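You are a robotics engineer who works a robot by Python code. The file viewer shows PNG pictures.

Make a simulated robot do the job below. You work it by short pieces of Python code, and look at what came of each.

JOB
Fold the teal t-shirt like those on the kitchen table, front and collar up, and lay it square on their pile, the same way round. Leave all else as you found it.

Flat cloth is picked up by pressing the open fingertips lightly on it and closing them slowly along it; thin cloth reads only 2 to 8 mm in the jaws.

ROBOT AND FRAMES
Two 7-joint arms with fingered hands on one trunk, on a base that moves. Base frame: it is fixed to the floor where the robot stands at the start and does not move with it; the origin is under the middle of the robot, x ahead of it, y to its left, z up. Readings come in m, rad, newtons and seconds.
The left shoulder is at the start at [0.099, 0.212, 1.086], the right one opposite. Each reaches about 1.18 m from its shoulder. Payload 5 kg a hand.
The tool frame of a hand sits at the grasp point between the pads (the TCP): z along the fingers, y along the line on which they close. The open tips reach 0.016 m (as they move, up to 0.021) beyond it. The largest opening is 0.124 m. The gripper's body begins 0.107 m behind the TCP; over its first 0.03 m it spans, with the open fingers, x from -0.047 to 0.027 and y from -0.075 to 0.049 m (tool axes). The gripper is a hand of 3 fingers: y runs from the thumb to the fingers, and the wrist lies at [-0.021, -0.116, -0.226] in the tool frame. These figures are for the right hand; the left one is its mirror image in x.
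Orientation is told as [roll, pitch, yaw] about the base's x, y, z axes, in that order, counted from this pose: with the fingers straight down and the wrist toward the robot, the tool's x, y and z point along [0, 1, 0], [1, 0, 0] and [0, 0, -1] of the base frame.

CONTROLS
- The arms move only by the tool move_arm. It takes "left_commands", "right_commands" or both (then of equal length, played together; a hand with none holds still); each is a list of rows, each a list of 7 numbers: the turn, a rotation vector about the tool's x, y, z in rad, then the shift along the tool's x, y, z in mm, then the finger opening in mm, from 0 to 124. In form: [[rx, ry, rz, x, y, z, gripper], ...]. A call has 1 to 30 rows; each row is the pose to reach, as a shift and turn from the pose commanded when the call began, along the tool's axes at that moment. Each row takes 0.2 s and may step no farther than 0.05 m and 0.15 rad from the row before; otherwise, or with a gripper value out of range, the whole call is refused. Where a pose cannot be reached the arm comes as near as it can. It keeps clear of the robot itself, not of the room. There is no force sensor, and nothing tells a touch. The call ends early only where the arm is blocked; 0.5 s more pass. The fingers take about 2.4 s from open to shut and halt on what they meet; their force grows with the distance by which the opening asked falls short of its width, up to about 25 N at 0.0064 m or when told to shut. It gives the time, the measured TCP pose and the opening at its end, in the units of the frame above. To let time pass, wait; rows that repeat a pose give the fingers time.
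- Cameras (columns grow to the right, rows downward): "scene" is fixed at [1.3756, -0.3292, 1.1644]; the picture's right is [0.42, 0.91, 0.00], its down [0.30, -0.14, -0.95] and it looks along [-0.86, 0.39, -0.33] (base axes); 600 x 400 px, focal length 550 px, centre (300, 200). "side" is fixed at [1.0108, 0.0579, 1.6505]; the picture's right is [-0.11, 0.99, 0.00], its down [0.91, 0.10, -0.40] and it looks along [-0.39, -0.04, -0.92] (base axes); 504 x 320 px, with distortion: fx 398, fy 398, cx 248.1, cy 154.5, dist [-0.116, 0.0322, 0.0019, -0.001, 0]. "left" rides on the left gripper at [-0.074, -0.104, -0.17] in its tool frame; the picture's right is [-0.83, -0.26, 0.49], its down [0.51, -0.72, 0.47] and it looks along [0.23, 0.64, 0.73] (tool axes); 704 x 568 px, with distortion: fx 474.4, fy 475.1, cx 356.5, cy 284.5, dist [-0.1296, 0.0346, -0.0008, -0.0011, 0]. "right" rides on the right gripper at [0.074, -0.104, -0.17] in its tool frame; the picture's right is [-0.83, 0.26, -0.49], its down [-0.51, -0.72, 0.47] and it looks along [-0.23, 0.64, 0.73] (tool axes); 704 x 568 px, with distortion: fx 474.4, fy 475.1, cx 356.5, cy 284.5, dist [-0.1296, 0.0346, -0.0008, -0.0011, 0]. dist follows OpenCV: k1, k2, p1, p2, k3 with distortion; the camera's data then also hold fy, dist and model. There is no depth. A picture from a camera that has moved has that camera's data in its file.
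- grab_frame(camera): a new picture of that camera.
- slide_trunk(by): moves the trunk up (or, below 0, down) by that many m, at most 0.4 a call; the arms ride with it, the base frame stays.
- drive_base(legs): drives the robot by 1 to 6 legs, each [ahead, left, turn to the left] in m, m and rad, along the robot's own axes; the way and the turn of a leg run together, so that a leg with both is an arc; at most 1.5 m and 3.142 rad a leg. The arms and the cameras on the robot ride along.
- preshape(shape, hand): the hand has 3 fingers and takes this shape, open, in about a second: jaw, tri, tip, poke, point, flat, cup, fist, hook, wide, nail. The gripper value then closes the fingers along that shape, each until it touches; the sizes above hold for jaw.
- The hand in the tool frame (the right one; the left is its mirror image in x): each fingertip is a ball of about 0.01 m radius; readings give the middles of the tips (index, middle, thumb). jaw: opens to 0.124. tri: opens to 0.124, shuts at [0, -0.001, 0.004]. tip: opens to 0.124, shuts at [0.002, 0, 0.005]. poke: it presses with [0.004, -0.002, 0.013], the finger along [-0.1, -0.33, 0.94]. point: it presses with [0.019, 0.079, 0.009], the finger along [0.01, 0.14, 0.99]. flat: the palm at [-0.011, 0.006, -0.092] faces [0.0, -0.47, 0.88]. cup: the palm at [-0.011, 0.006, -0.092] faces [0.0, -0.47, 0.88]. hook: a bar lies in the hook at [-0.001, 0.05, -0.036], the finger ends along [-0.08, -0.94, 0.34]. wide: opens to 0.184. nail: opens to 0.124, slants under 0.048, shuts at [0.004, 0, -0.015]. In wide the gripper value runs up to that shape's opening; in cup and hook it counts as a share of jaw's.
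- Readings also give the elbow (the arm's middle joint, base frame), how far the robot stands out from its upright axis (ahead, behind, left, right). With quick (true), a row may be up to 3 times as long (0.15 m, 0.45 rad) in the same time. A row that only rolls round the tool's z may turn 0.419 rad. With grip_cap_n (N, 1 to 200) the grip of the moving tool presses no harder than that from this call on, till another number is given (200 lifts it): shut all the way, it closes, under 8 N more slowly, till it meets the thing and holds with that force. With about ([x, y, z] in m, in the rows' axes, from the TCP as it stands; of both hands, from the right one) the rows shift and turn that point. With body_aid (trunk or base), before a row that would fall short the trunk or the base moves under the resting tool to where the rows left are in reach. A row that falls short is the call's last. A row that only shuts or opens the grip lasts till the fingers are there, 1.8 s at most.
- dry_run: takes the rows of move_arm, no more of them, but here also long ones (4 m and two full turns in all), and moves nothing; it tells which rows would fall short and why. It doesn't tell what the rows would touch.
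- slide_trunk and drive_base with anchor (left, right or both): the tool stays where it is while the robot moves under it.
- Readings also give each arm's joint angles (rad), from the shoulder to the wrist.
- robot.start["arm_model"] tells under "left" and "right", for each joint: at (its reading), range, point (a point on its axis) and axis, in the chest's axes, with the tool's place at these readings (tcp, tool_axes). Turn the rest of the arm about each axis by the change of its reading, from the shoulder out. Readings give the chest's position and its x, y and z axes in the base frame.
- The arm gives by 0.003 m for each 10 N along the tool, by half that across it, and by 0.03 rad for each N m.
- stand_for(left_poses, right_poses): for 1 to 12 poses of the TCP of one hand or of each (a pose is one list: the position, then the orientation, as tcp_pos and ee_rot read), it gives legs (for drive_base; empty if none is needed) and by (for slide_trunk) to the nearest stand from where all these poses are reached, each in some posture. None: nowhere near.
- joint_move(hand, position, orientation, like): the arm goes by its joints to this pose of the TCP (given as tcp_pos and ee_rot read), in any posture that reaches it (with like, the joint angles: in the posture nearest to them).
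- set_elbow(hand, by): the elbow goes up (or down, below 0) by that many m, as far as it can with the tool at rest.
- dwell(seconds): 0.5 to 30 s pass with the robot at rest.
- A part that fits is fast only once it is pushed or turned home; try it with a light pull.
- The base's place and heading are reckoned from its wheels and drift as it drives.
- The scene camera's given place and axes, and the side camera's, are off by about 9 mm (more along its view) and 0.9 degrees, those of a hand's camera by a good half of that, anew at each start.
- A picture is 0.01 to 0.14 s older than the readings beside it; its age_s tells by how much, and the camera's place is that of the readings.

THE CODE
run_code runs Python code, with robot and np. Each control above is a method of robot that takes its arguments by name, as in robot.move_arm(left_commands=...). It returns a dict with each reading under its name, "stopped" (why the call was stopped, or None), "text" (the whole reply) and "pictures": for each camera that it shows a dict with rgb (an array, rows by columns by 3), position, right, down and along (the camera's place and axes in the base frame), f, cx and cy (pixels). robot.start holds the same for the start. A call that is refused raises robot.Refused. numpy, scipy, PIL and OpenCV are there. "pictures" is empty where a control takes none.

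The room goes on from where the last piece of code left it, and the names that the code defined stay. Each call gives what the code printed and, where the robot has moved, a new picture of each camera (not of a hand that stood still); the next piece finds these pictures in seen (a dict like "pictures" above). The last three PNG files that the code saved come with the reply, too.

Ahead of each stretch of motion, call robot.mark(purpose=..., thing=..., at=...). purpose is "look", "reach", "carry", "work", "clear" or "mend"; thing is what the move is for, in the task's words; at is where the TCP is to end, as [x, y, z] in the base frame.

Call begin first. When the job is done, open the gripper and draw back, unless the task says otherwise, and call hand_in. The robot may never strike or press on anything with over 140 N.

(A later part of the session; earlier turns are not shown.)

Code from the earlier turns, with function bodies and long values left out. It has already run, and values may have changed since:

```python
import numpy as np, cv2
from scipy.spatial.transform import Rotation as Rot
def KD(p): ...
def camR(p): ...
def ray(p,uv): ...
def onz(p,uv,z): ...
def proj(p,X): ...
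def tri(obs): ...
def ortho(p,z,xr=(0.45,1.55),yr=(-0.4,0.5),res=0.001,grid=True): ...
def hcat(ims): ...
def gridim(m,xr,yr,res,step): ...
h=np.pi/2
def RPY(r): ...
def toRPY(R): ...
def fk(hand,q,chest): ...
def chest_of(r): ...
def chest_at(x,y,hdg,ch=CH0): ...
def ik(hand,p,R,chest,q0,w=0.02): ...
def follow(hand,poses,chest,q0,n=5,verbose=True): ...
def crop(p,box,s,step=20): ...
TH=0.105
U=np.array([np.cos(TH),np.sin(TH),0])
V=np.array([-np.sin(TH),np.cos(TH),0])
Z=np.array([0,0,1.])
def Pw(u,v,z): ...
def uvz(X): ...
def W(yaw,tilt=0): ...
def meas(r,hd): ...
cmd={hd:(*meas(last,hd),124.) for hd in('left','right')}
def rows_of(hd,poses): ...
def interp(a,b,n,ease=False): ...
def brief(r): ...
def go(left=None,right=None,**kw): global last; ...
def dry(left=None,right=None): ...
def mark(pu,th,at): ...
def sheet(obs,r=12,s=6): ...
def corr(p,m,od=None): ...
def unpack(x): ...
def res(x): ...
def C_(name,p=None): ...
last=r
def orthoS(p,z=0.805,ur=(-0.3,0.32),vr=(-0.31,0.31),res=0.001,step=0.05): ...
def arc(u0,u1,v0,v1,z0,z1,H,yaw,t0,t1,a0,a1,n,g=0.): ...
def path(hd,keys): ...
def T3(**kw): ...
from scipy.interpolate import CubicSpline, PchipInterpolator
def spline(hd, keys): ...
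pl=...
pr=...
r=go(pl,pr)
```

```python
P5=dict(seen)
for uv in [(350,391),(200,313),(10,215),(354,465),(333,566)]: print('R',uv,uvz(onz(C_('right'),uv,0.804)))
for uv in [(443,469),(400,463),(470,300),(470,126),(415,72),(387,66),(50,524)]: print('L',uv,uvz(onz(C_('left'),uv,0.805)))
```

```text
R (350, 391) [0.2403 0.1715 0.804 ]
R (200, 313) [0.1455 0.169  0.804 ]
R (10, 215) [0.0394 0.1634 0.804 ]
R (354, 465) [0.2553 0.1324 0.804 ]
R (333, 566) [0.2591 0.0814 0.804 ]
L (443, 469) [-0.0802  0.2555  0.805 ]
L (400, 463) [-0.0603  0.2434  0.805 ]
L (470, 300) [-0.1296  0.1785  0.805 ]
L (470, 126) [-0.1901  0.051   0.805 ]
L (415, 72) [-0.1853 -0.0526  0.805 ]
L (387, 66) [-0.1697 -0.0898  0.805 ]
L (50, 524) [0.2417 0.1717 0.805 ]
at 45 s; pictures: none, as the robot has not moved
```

```python
gl=(Pw(-0.073,0.220,0.8155),W(-h,-0.025),30.); gr=(Pw(0.226,0.153,0.8152),W(h,0.02),28.)
mark("reach","teal t-shirt, left hem corner and sleeve",gr[0])
pl=path('left',[((Pw(-0.073,0.220,0.828),gl[1],30.),2),(gl,2)]); pr=path('right',[((Pw(0.226,0.153,0.828),gr[1],28.),2),(gr,2)])
r=go(pl,pr); brief(r)
mark("work","teal t-shirt, pinch the left side",Pw(0.226,0.137,0.815))
pl=interp(cmd['left'],(Pw(-0.073,0.205,0.8155),gl[1],0.),8); pr=interp(cmd['right'],(Pw(0.226,0.137,0.8152),gr[1],0.),8)
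r=go(pl+pl[-1:],pr+pr[-1:]); brief(r)
```

```text
t 46.6 stopped None
left uvz [-0.0716  0.2212  0.8186] dev mm [1.3 1.4 3.1] rot dev 0.005 grip 0.0302 elb [0.379, 0.6827, 1.1265] q [1.274, 1.354, -1.131, 2.285, 1.707, -0.913, -0.85]
   tips [[-0.0079, 0.0247, 0.0048], [0.0149, 0.025, 0.0059], [0.0001, -0.0265, 0.0038]] z [0.8143 0.8132 0.8143]
right uvz [0.2255 0.1546 0.8167] dev mm [-0.6  1.6  1.5] rot dev 0.004 grip 0.0292 elb [0.7877, -0.2579, 0.9954] q [1.574, 0.264, -1.152, 1.382, 1.419, -1.175, -0.651]
   tips [[0.0077, 0.0246, 0.0048], [-0.0156, 0.023, 0.0051], [-0.001, -0.0249, 0.0034]] z [0.8123 0.812  0.8129]
chest [0.3262, 0.0005, 1.2195] [0.2663, -0.0071, 0.1]
t 48.9 stopped None
left uvz [-0.0711  0.2067  0.8156] dev mm [1.7 1.9 0.1] rot dev 0.005 grip 0.0057 elb [0.3895, 0.6821, 1.1139] q [1.276, 1.323, -1.133, 2.292, 1.676, -0.915, -0.806]
   tips [[-0.0098, 0.0109, 0.0046], [0.0158, 0.0071, 0.0036], [-0.0006, -0.0046, 0.0004]] z [0.8113 0.8121 0.8151]
right uvz [0.225  0.14   0.8161] dev mm [-1.3  2.9  0.9] rot dev 0.001 grip 0.0052 elb [0.7862, -0.2705, 0.9923] q [1.566, 0.29, -1.143, 1.403, 1.428, -1.18, -0.661]
   tips [[0.0084, 0.01, 0.0046], [-0.0157, 0.0095, 0.0031], [-0.0006, -0.0026, 0.0003]] z [0.8117 0.8132 0.8158]
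chest [0.3265, 0.0009, 1.2193] [0.2663, -0.0071, 0.1]
at 49 s; pictures: scene, right, left, side
```

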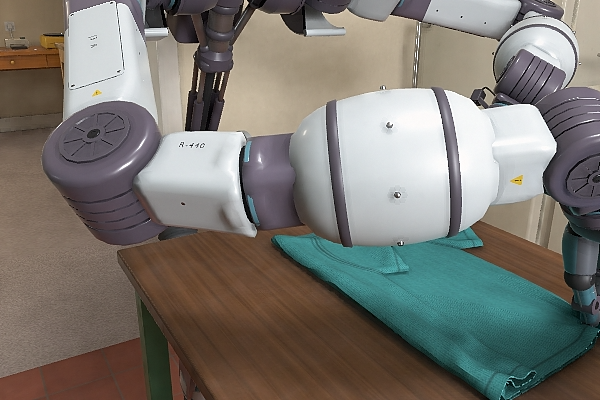

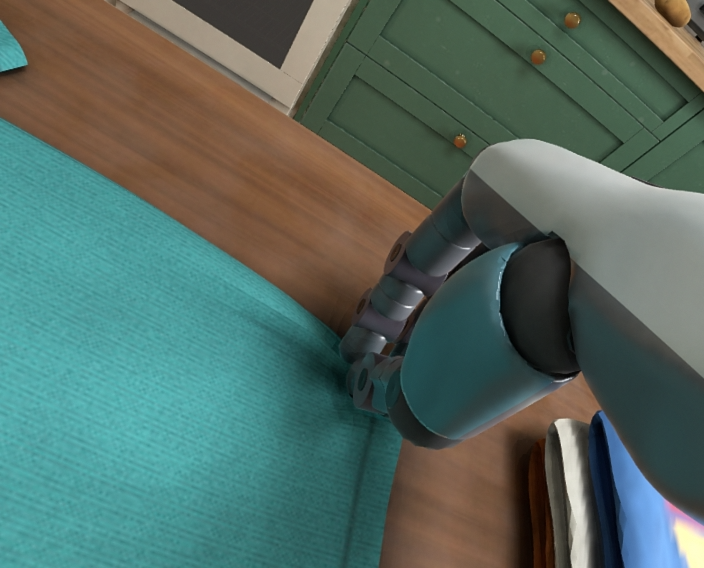

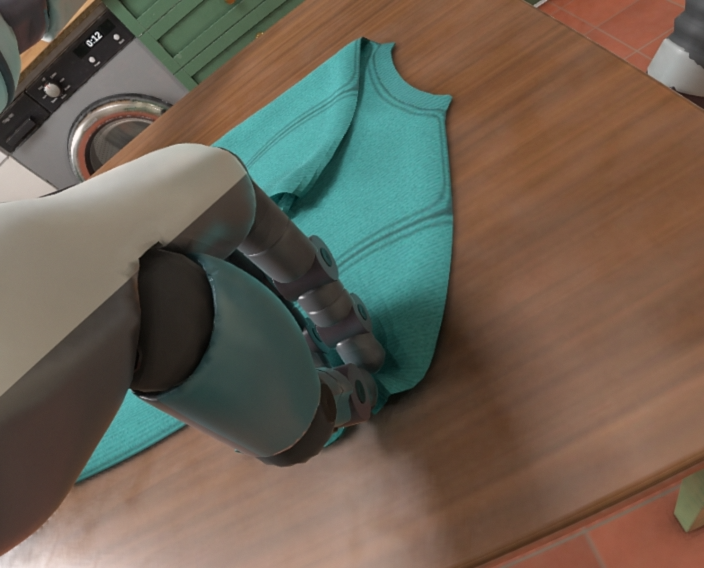

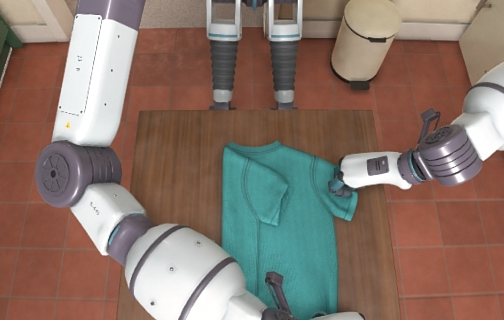

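```python
hcat([orthoS(C_('side')),orthoS(C_('scene'),z=0.808),orthoS(C_('right'))]).save('c.png')
hcat([crop(seen['right'],(260,280,460,480),4),crop(seen['left'],(280,300,480,480),4)]).save('b.png')
```

```text
at 49 s; pictures: c.png, b.png
```

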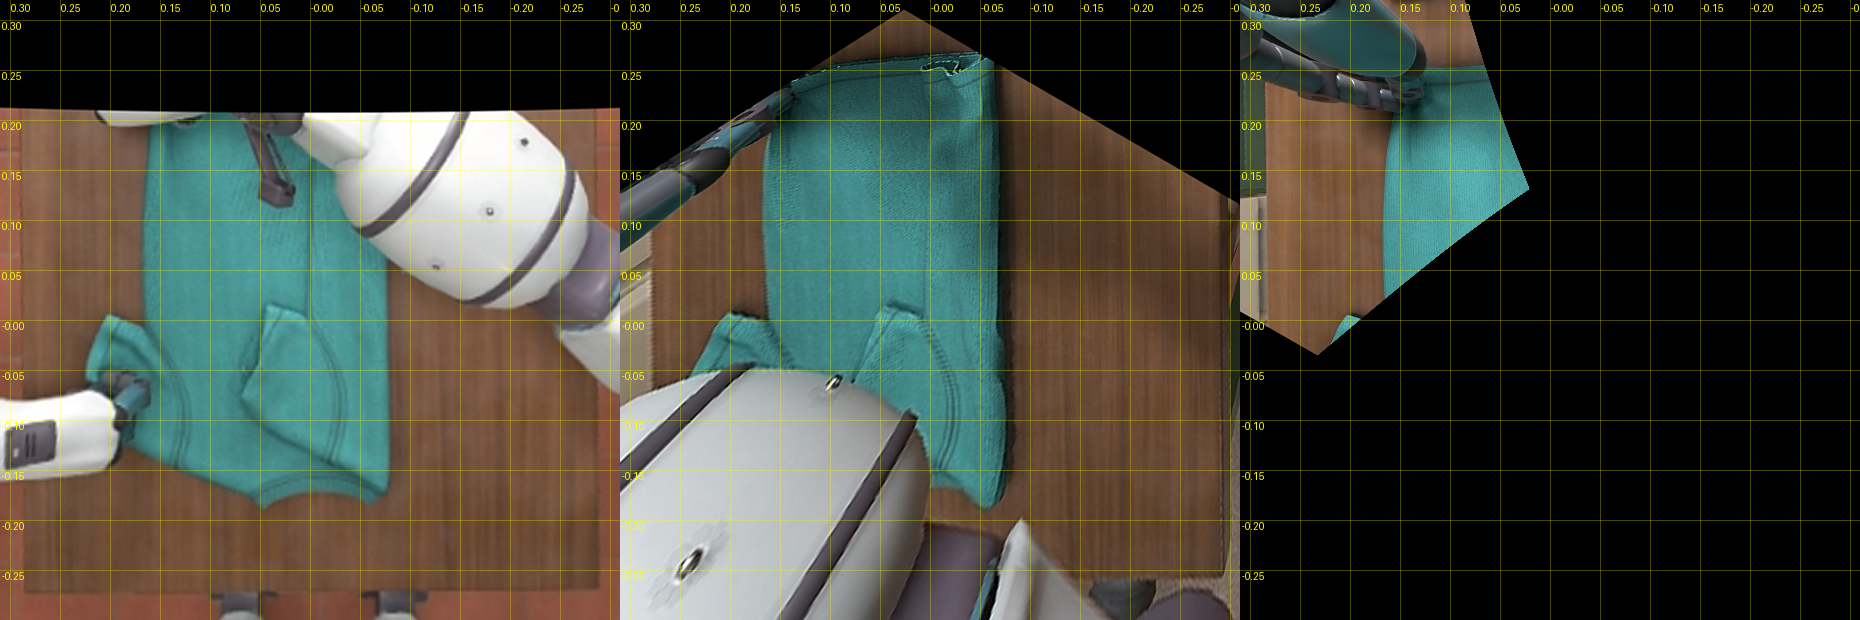

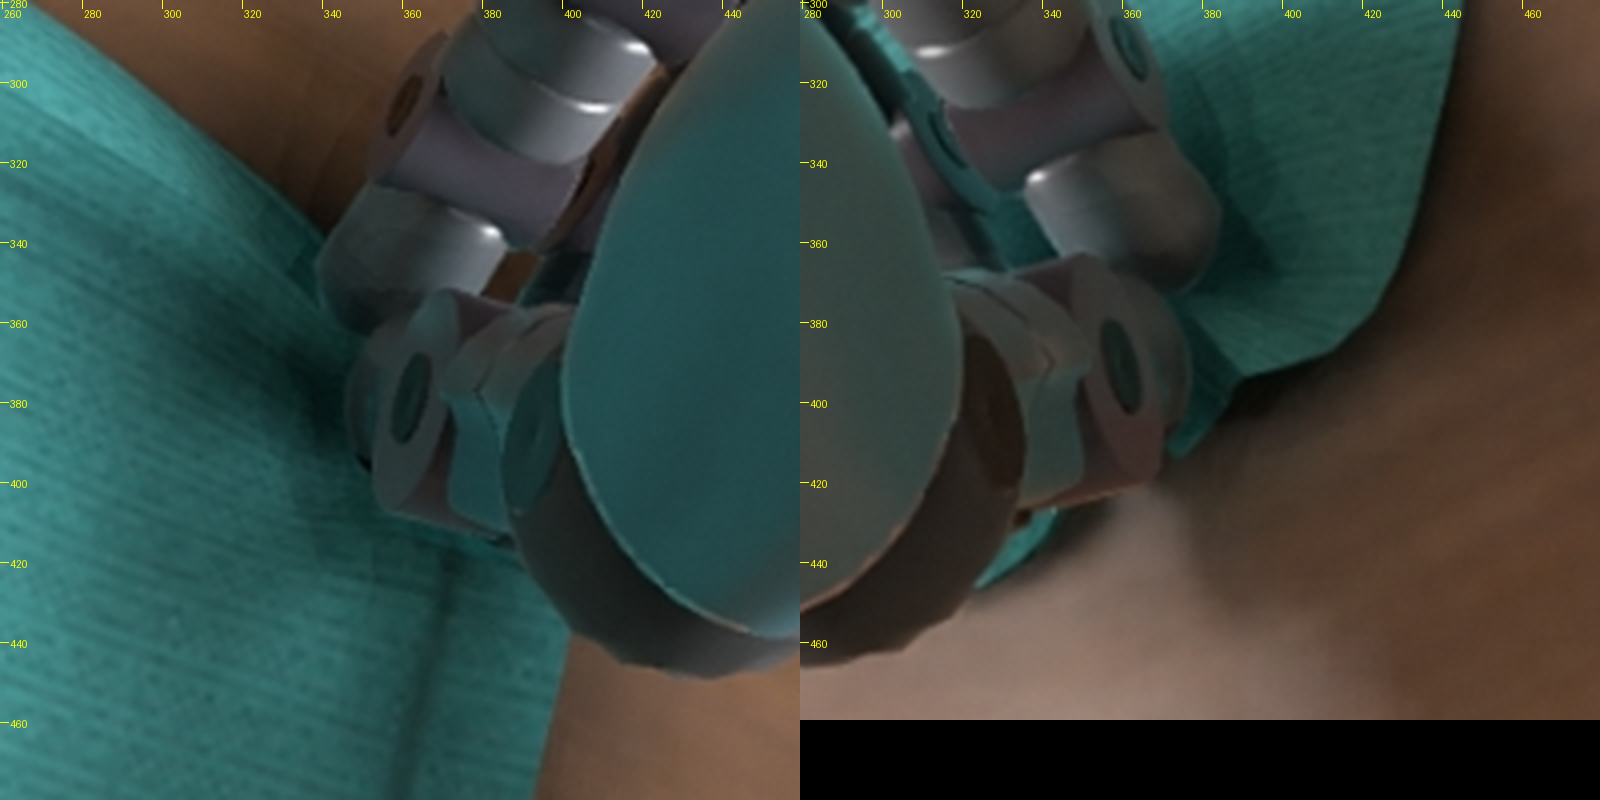

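```python
BL=dict(u0=-0.073,u1=-0.076,v0=0.205,v1=-0.022,z0=0.8155,z1=0.846,H=0.078,yaw=-h,t0=-0.025,t1=0.6)
BR=dict(u0=0.226,u1=0.228,v0=0.137,v1=0.055,z0=0.8152,z1=0.83,H=0.032,yaw=h,t0=0.02,t1=0.55)
pl,pr=arc(**BL,a0=0,a1=1,n=16),arc(**BR,a0=0,a1=1,n=16)
dry(pl,pr)
mark("work","teal t-shirt, fold the left side in",pl[-1][0])
r=go(pl,pr); brief(r)
```

```text
every row is in reach
left fingertips at the last pose, as now bent (base frame): [[0.703, 0.016, 0.836], [0.727, 0.021, 0.839], [0.711, 0.027, 0.848]]
right fingertips at the last pose, as now bent (base frame): [[0.996, 0.141, 0.832], [1.019, 0.142, 0.832], [1.006, 0.129, 0.828]]
t 53.5 stopped None
left uvz [-0.074  -0.0205  0.8455] dev mm [ 1.9  1.7 -0.5] rot dev 0.002 grip 0.0022 elb [0.7114, 0.4338, 1.0338] q [1.663, 0.456, -1.438, 2.201, 1.225, -1.696, 0.12]
   tips [[-0.0093, 0.0104, 0.0034], [0.0156, 0.0077, 0.0026], [0.001, -0.0041, 0.0013]] z [0.8368 0.839  0.8467]
right uvz [0.2278 0.055  0.8296] dev mm [-0.2  0.  -0.4] rot dev 0.005 grip 0.0027 elb [0.7071, -0.3603, 0.9149] q [1.295, 0.461, -0.829, 1.442, 1.857, -1.056, -1.131]
   tips [[0.0084, 0.01, 0.0046], [-0.0151, 0.0095, 0.0037], [-0.0006, -0.0026, 0.0003]] z [0.8309 0.8313 0.828 ]
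chest [0.3256, 0.0015, 1.2201] [0.2663, -0.0071, 0.1]
at 54 s; pictures: scene, right, left, side
```

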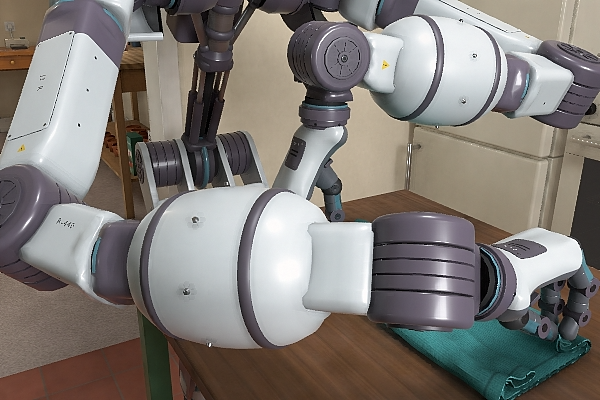

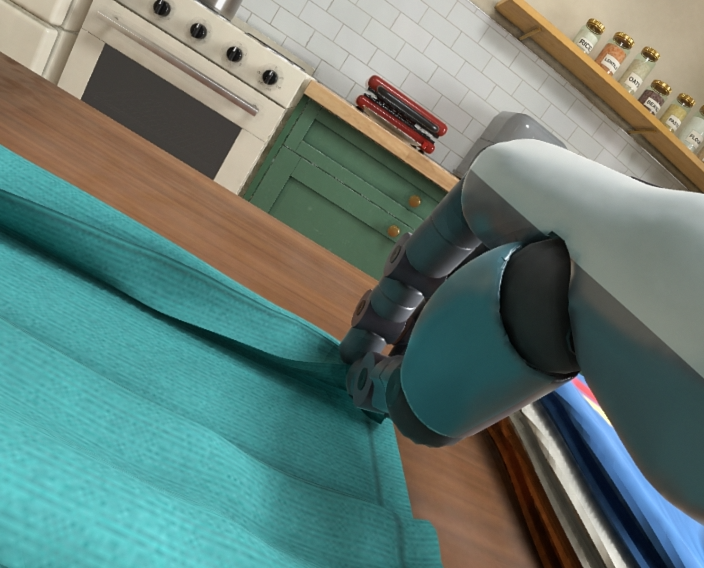

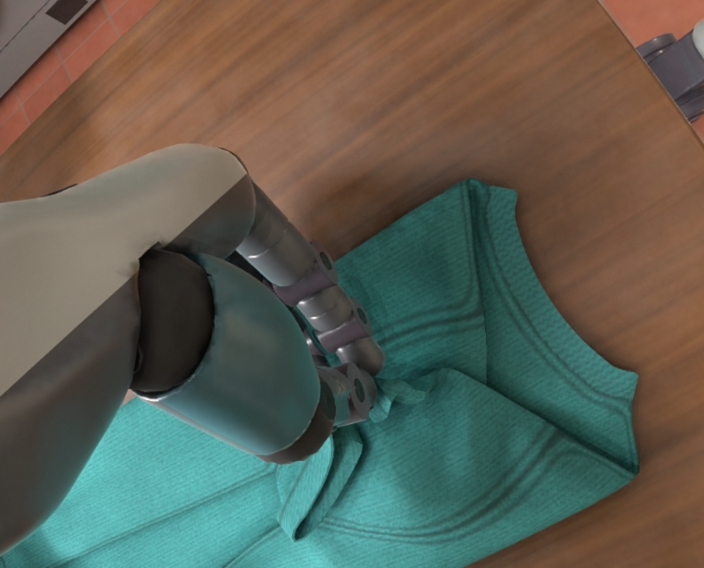

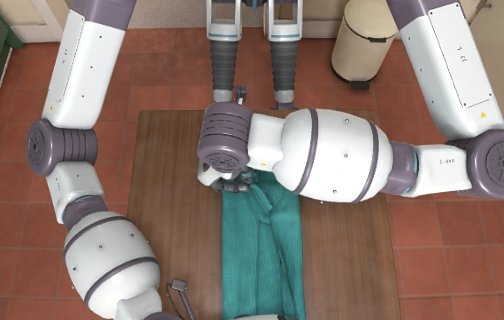

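```python
crop(seen['scene'],(250,200,600,400),4).save('a.png')
hcat([orthoS(C_('side')),orthoS(C_('left'),z=0.808),orthoS(C_('right'))]).save('c.png')
```

```text
at 54 s; pictures: a.png, c.png
```

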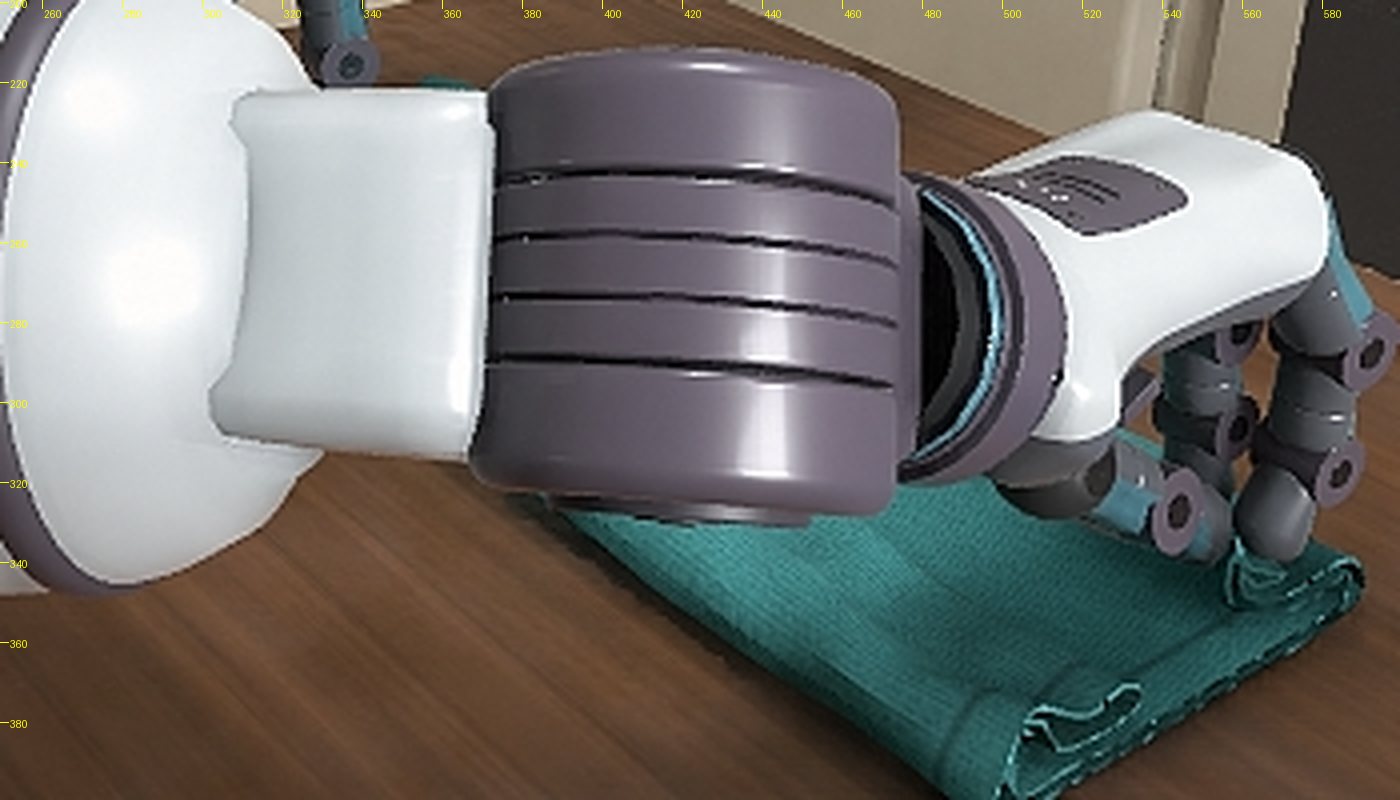

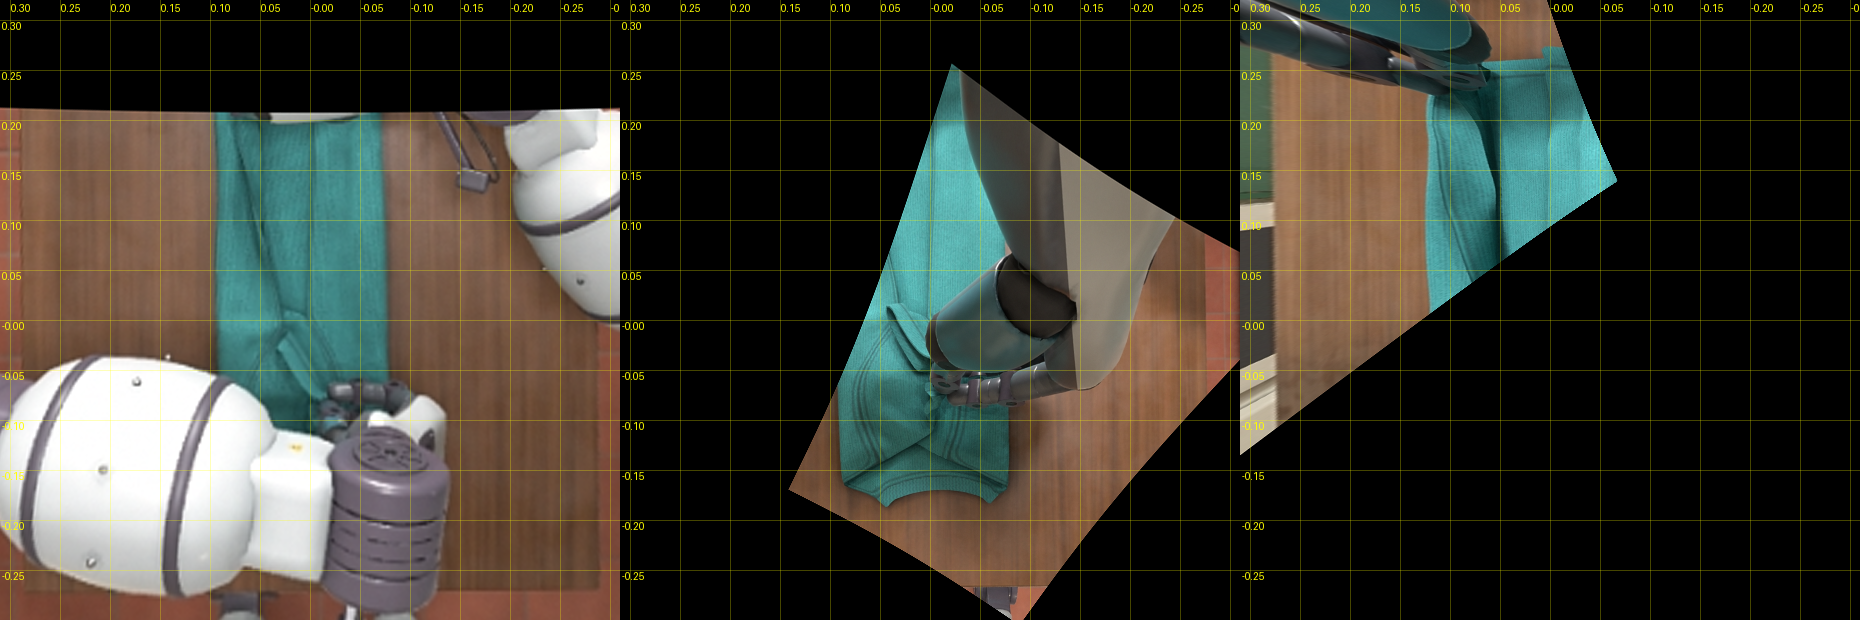

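```python
mark("clear","teal t-shirt, left side",Pw(-0.09,-0.06,0.90))
pl=spline('left',[((Pw(-0.076,-0.033,0.847),W(-h,0.25),18),3),((Pw(-0.076,-0.055,0.841),W(-h,-0.08),22),3),((Pw(-0.078,-0.088,0.839),W(-h,-0.1),22),3),((Pw(-0.085,-0.095,0.86),W(-h,-0.1),26),2),((Pw(-0.10,-0.06,0.91),W(-h+0.2,-0.05),30),2)])
pr=spline('right',[((Pw(0.228,0.05,0.834),W(h,0.3),18),3),((Pw(0.228,0.025,0.836),W(h,0.0),22),3),((Pw(0.228,-0.005,0.838),W(h,-0.1),22),3),((Pw(0.226,-0.03,0.86),W(h,-0.1),26),2),((Pw(0.21,-0.07,0.91),W(h-0.1,-0.05),30),2)])
r=go(pl,pr); brief(r)
```

```text
t 57.6 stopped None
left uvz [-0.1    -0.0605  0.9097] dev mm [ 0.1 -0.4 -0.3] rot dev 0.005 grip 0.0283 elb [0.6126, 0.5285, 0.9957] q [1.442, 0.703, -1.161, 2.459, 1.087, -1.227, 0.234]
   tips [[-0.0094, 0.0238, 0.0048], [0.0161, 0.0233, 0.0052], [0.0019, -0.0264, 0.0029]] z [0.9063 0.9055 0.9054]
right uvz [ 0.2097 -0.0705  0.9108] dev mm [-0.3 -0.5  0.8] rot dev 0.004 grip 0.0291 elb [0.7512, -0.4388, 1.0473] q [1.604, 0.656, -1.04, 1.681, 1.539, -1.323, -0.597]
   tips [[0.0082, 0.0234, 0.0047], [-0.0159, 0.025, 0.0053], [-0.0009, -0.0256, 0.0043]] z [0.9048 0.9043 0.9079]
chest [0.3264, 0.001, 1.2215] [0.2664, -0.0071, 0.1]
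at 58 s; pictures: scene, right, left, side
```

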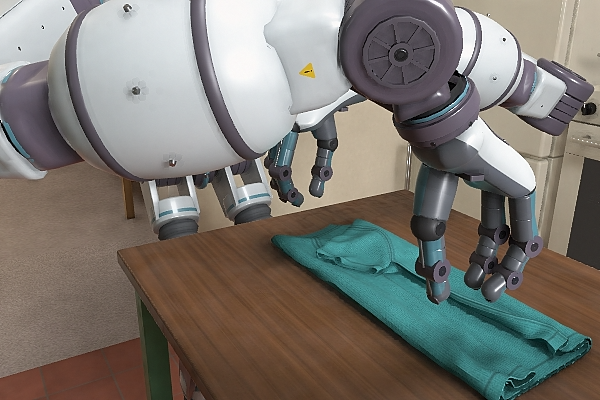

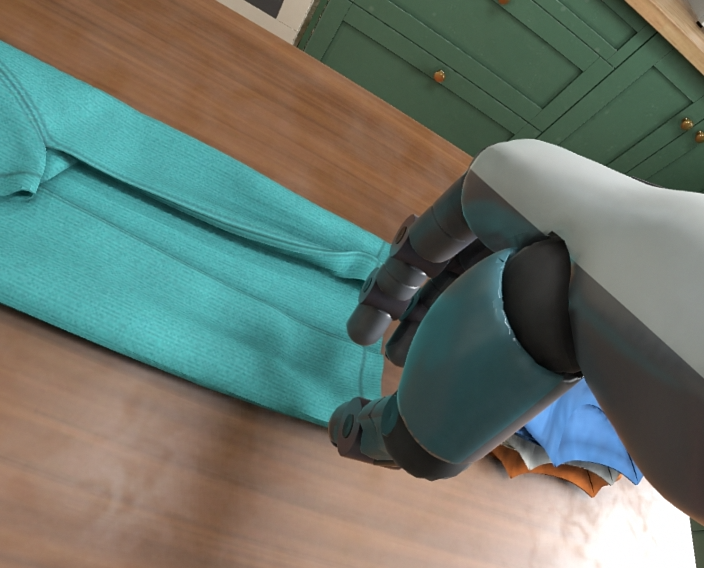

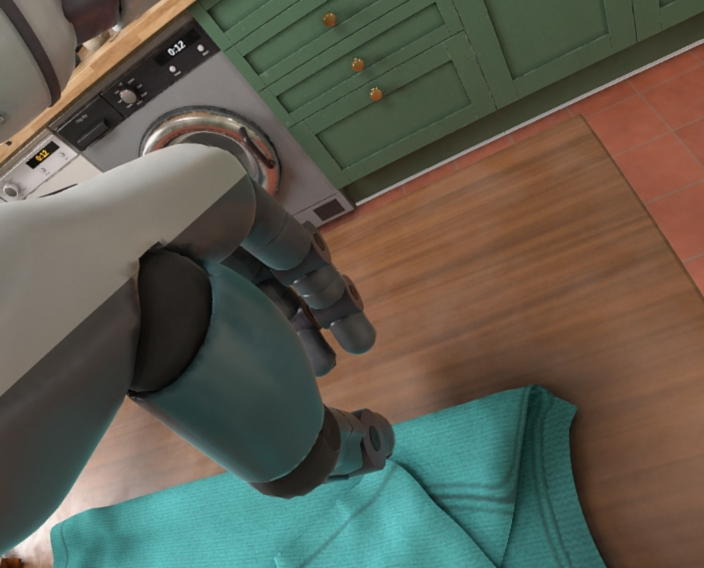

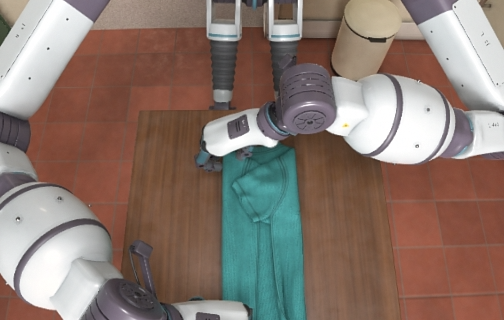

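```python
crop(seen['scene'],(250,200,600,400),4).save('a.png')
hcat([orthoS(C_('side')),orthoS(C_('left'),z=0.808),orthoS(C_('right'),z=0.808)]).save('c.png')
```

```text
at 58 s; pictures: a.png, c.png
```

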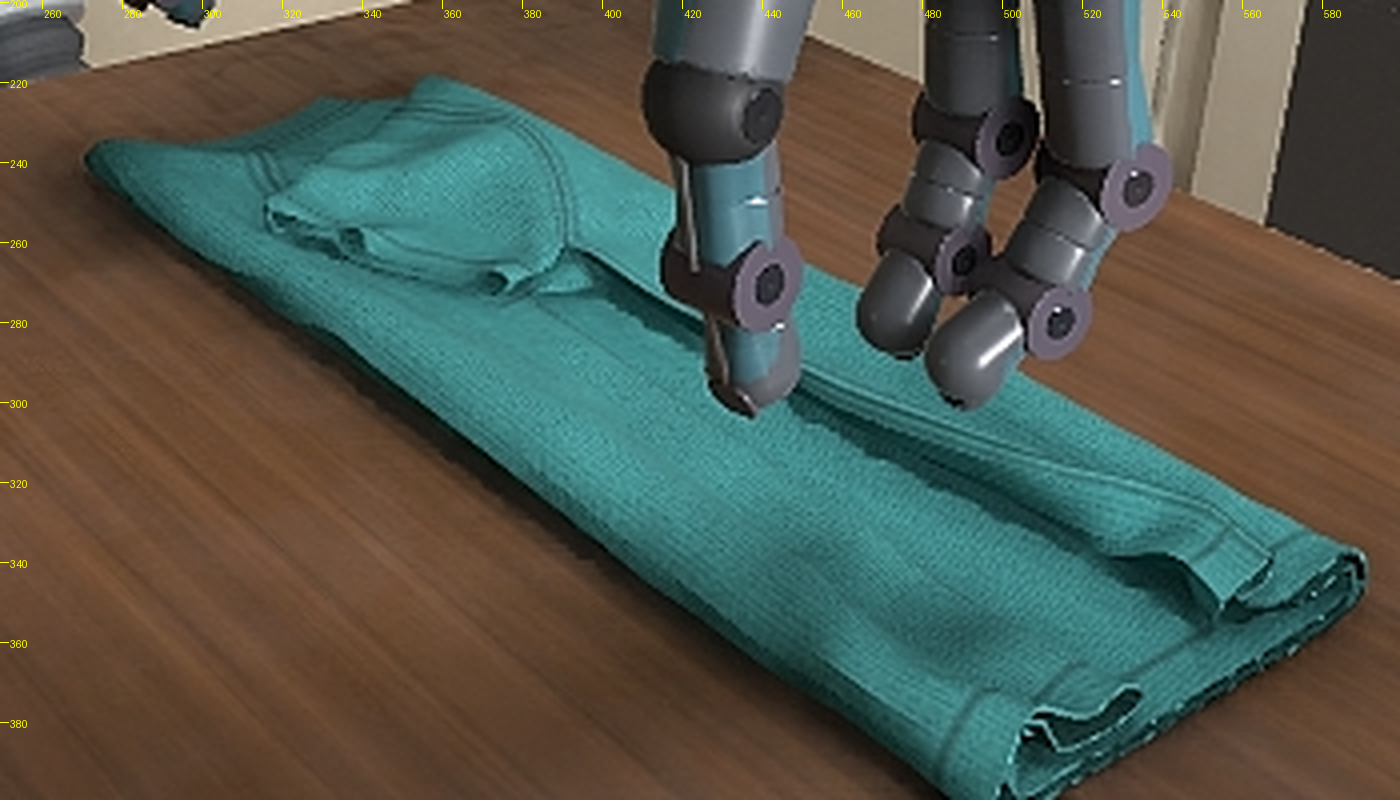

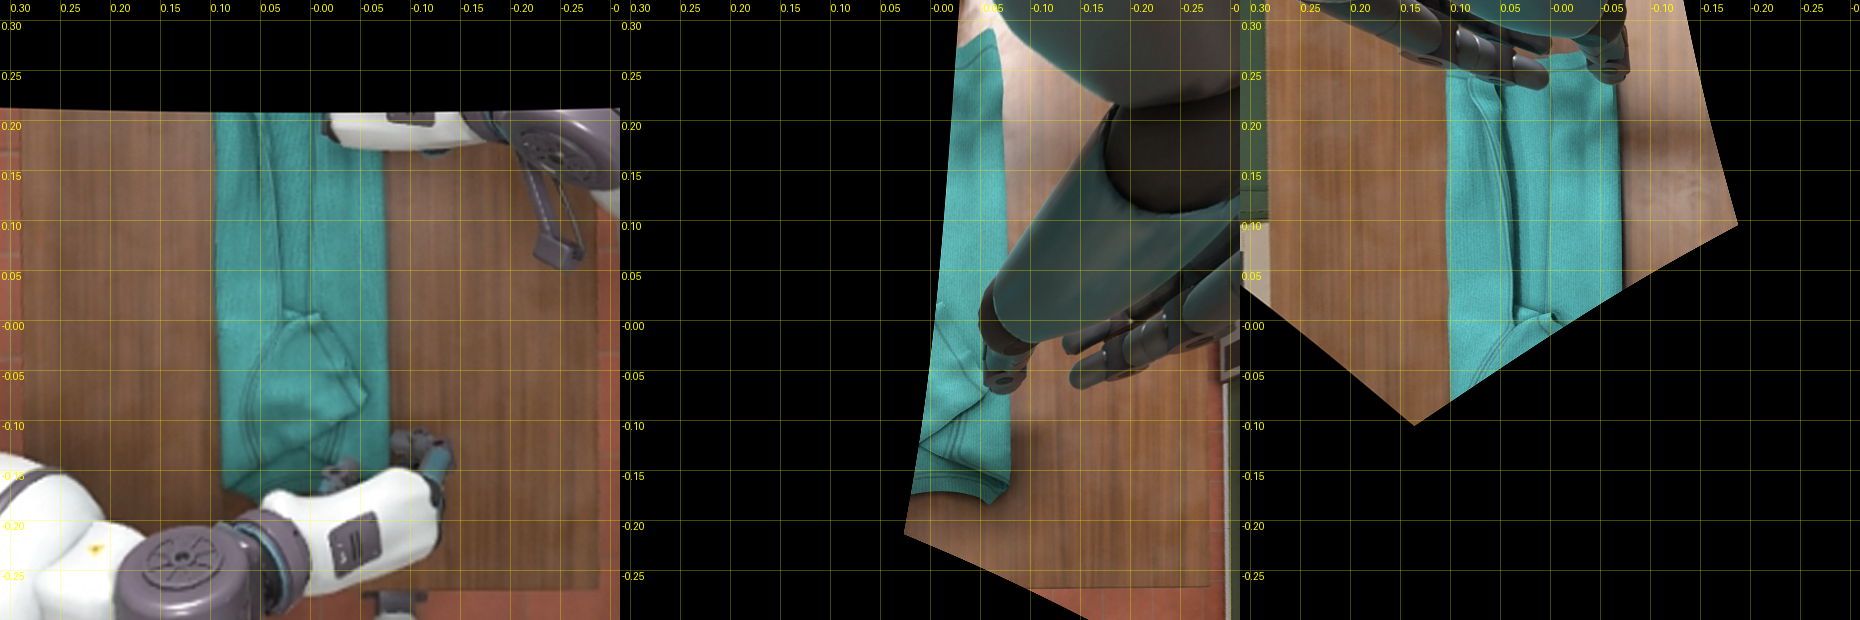

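```python
def chest_model(x,y,hdg,by):
    cx=np.polyval(np.polyfit([0,0.13,0.288],[0.0835,0.061,0.02],2),by); cz=1.0977+by*0.944; pit=np.polyval(np.polyfit([0,0.13,0.288],[0.631,0.512,0.31],2),by)
    return chest_at(x,y,hdg,(np.array([cx,0,cz]),Rot.from_euler('y',pit).as_matrix()))
def WP(yaw,pitch=0,psi=0):
    # pitch about the shirt's cross axis (>0: fingers point back to the robot), then all turned by psi about z
    return Rot.from_euler('z',psi).as_matrix()@Rot.from_rotvec(pitch*V).as_matrix()@RPY([0,0,TH+yaw])
for by in (0.13,0.23):
    print('by',by)
    ch=chest_model(0.2664,-0.007,0.1,by)
    for hd,s in(('left',1),('right',-1)):
        follow(hd,[(Pw(-0.145,0.005+s*0.065,0.82),WP(-s*0.4,-0.1)),(Pw(0.03,0.005+s*0.065,0.97),WP(-s*0.4,0.3)),(Pw(0.24,0.005+s*0.065,0.85),WP(-s*0.4,0.6)),(Pw(0.05,0.005+s*0.055,0.83),WP(-s*0.4,-0.5))],ch,last[hd+'_joint angles'])
print('--- pile')
PC=np.array([1.205,0.165,0]); PSI=-h+0.125
ax=Rot.from_euler('z',PSI).as_matrix()
for (bx,by_,bh,tb) in [(0.2664,-0.007,0.1,0.13),(0.45,0.03,0.1,0.13),(0.45,0.15,-0.1,0.13)]:
    print(bx,by_,bh,tb)
    ch=chest_model(bx,by_,bh,tb)
    for hd,s in(('left',1),('right',-1)):
        q=follow(hd,[(Pw(0.05,0.005+s*0.055,0.83),WP(-s*0.4,-0.5))],chest_model(0.2664,-0.007,0.1,tb),last[hd+'_joint angles'],verbose=False)
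        follow(hd,[(PC+ax@(-0.01*U+s*0.055*V)+0.99*Z,WP(-s*0.4,-0.2,PSI)),(PC+ax@(-0.09*U+s*0.055*V)+0.885*Z,WP(-s*0.4,-0.5,PSI))],ch,q,n=8)
```

```text
by 0.13
left [0.63 0.11 0.82] q [ 0.92  0.71 -0.9   2.48  0.53 -1.68  0.78] err 0.067 0.31 elb [0.46 0.52 0.87] wr [0.64 0.14 1.03]
left [0.81 0.13 0.97] q [ 1.26  0.55 -0.58  2.28  1.01 -1.98  0.76] err 0.000 0.00 elb [0.6  0.48 0.92] wr [0.77 0.19 1.21]
left [1.02 0.15 0.85] q [ 1.41  0.37 -0.69  1.44  1.01 -1.81  0.36] err 0.000 0.00 elb [0.68 0.4  0.95] wr [1.05 0.22 1.09]
left [0.83 0.12 0.83] q [ 0.7   0.7  -0.77  2.44 -0.15 -1.19  0.66] err 0.000 0.00 elb [0.39 0.51 0.84] wr [0.63 0.16 0.98]
right [ 0.65 -0.02  0.82] q [ 1.1   0.66 -1.14  2.48  0.45 -1.76  0.95] err 0.063 0.28 elb [ 0.63 -0.45  0.89] wr [ 0.63 -0.03  1.03]
right [ 0.82 -0.    0.97] q [ 1.38  0.61 -0.75  2.27  1.07 -1.87  0.86] err 0.000 0.00 elb [ 0.72 -0.43  0.97] wr [ 0.8  -0.07  1.21]
right [1.03 0.02 0.85] q [ 1.49  0.4  -0.84  1.42  1.1  -1.72  0.42] err 0.000 0.00 elb [ 0.77 -0.33  0.98] wr [ 1.08 -0.04  1.09]
right [0.84 0.01 0.83] q [ 0.88  0.74 -0.98  2.43 -0.19 -1.25  0.81] err 0.000 0.00 elb [ 0.55 -0.49  0.87] wr [ 0.65 -0.08  0.98]
by 0.23
left [0.63 0.11 0.82] q [ 0.67  0.9  -1.17  2.48 -0.03 -1.28  1.  ] err 0.021 0.02 elb [0.37 0.57 1.  ] wr [0.52 0.16 1.02]
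left [0.81 0.13 0.97] q [ 1.18  0.74 -0.88  2.2   0.98 -1.61  0.79] err 0.000 0.00 elb [0.55 0.54 1.06] wr [0.77 0.19 1.21]
left [1.02 0.15 0.85] q [ 1.34  0.42 -0.95  1.27  1.12 -1.54  0.31] err 0.000 0.00 elb [0.66 0.41 1.06] wr [1.05 0.22 1.09]
left [0.83 0.12 0.83] q [ 0.63  0.76 -0.95  2.25 -0.31 -1.01  0.88] err 0.000 0.00 elb [0.38 0.53 0.96] wr [0.63 0.16 0.98]
right [ 0.65 -0.02  0.82] q [ 0.66  0.83 -1.17  2.48 -0.05 -1.36  0.96] err 0.015 0.01 elb [ 0.48 -0.53  0.98] wr [ 0.54 -0.09  1.02]
right [ 0.82 -0.    0.97] q [ 1.17  0.66 -0.87  2.19  0.94 -1.67  0.79] err 0.000 0.00 elb [ 0.66 -0.45  1.04] wr [ 0.8  -0.07  1.21]
right [1.03 0.02 0.85] q [ 1.33  0.36 -0.92  1.25  1.07 -1.56  0.32] err 0.000 0.00 elb [ 0.74 -0.32  1.06] wr [ 1.08 -0.04  1.09]
right [0.84 0.01 0.83] q [ 0.64  0.7  -0.97  2.23 -0.32 -1.04  0.85] err 0.000 0.00 elb [ 0.49 -0.48  0.94] wr [ 0.65 -0.08  0.98]
--- pile
0.2664 -0.007 0.1 0.13
left [1.26 0.19 0.99] q [ 2.01  0.09 -0.81  0.16  1.63 -1.6  -1.78] err 0.019 0.12 elb [0.8  0.28 1.2 ] wr [1.24 0.34 1.2 ]
left [1.24 0.27 0.88] q [ 1.84  0.21 -0.63  0.16  1.74 -1.6  -2.02] err 0.024 0.15 elb [0.78 0.34 1.13] wr [1.2  0.46 1.05]
right [1.15 0.16 0.99] q [ 1.55 -0.37 -0.42  1.   -0.72 -1.98  1.19] err 0.004 0.03 elb [0.74 0.02 1.01] wr [1.05 0.28 1.19]
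right [1.13 0.24 0.88] q [ 1.85 -0.37 -1.57  0.57  0.39 -1.95  1.77] err 0.008 0.05 elb [0.76 0.04 1.11] wr [1.01 0.4  1.04]
0.45 0.03 0.1 0.13
left [1.26 0.19 0.99] q [ 1.74  0.54 -0.99  1.26  1.91 -1.48 -1.21] err 0.000 0.00 elb [0.89 0.51 1.09] wr [1.29 0.34 1.19]
left [1.24 0.27 0.88] q [ 1.48  0.64 -0.83  1.2   2.1  -1.43 -1.58] err 0.000 0.00 elb [0.82 0.55 1.  ] wr [1.26 0.47 1.04]
right [1.15 0.16 0.99] q [ 1.04 -0.37 -0.55  1.78 -1.11 -1.98  0.86] err 0.021 0.23 elb [0.78 0.04 0.85] wr [1.01 0.26 1.15]
right [1.13 0.24 0.88] q [ 0.99 -0.37 -0.75  1.48 -1.22 -1.98  1.06] err 0.018 0.20 elb [0.75 0.05 0.84] wr [0.99 0.38 1.02]
0.45 0.15 -0.1 0.13
left [1.26 0.19 0.99] q [ 1.68  0.68 -0.95  1.44  1.87 -1.35 -1.03] err 0.000 0.00 elb [0.94 0.59 1.08] wr [1.29 0.34 1.19]
left [1.24 0.27 0.88] q [ 1.35  0.81 -0.77  1.44  2.09 -1.22 -1.44] err 0.000 0.00 elb [0.86 0.65 1.  ] wr [1.26 0.47 1.04]
right [1.15 0.16 0.99] q [ 1.03 -0.37 -0.59  1.83 -1.04 -1.98  0.76] err 0.015 0.16 elb [0.77 0.1  0.84] wr [1.02 0.27 1.16]
right [1.13 0.24 0.88] q [ 0.95 -0.37 -0.82  1.56 -1.21 -1.98  0.97] err 0.009 0.10 elb [0.73 0.11 0.83] wr [1.   0.4  1.03]
at 58 s; pictures: none, as the robot has not moved
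```

```python
def ftcp(hd,uvz_,R,f): return Pw(*uvz_)-R@np.array(f)
fR=[0,0.0242,0.005]; Rr=W(h,-0.25)
pr=spline('right',[((ftcp('right',(0.215,0.06,0.875),Rr,fR),Rr,30),3),((ftcp('right',(0.215,0.09,0.842),Rr,fR),Rr,30),3),((ftcp('right',(0.215,0.062,0.835),Rr,fR),Rr,30),3),((ftcp('right',(0.215,0.04,0.829),Rr,fR),Rr,30),2),((ftcp('right',(0.215,0.033,0.819),Rr,fR),Rr,30),2),((ftcp('right',(0.213,0.03,0.85),Rr,fR),Rr,30),2),((Pw(0.15,-0.05,0.90),W(h-0.3,-0.1),30),3)])
pl=spline('left',[((Pw(-0.08,0.05,0.915),W(-1.05,0),30),7),((Pw(-0.05,0.11,0.90),W(-0.6,0),30),11)])
dry(pl,pr)
mark("mend","teal t-shirt, lay the left hem edge flat",ftcp('right',(0.215,0.033,0.819),Rr,fR))
r=go(pl,pr); brief(r)
```

```text
left hand would fall short: row 4, 5, 6, 7, 8, 9, 10, 11, 12, 13, 14, 15, 16, 17, 18 (row 4: joint 4 at its end (1 is at the shoulder); short by 0.018 m and 0.052 rad; the last pose is in reach with the trunk moved by 0.1 m; with body_aid the robot looks for a place from which the rows are in reach)
left fingertips at the last pose, as now bent (base frame): [[0.741, 0.139, 0.895], [0.753, 0.161, 0.895], [0.701, 0.171, 0.896]]
right fingertips at the last pose, as now bent (base frame): [[0.935, 0.043, 0.892], [0.959, 0.04, 0.893], [0.934, -0.007, 0.899]]
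Traceback (most recent call last):
  File "code38", line 8, in <module>
    r=go(pl,pr); brief(r)
  File "code10", line 8, in go
    r=robot.move_arm(**a,**kw); last=r
Refused: row 18 steps farther than a row can; nothing moved
at 58 s; pictures: scene, side
```

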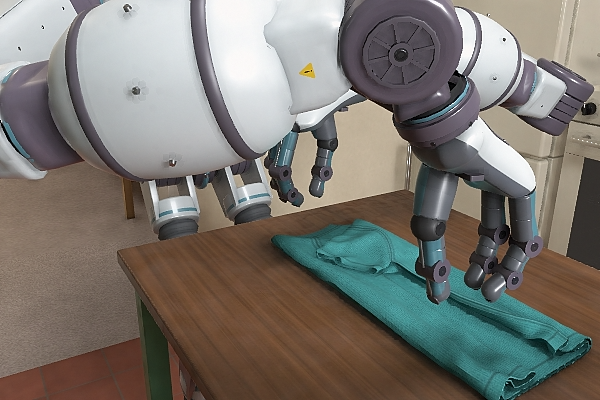

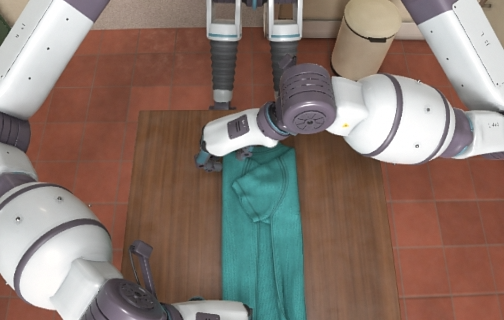

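```python
crop(seen['scene'],(250,200,600,400),4).save('a.png')
hcat([orthoS(C_('side')),orthoS(C_('left'),z=0.808),orthoS(C_('right'),z=0.808)]).save('c.png')
P6=dict(seen)
```

```text
at 58 s; pictures: a.png, c.png
```

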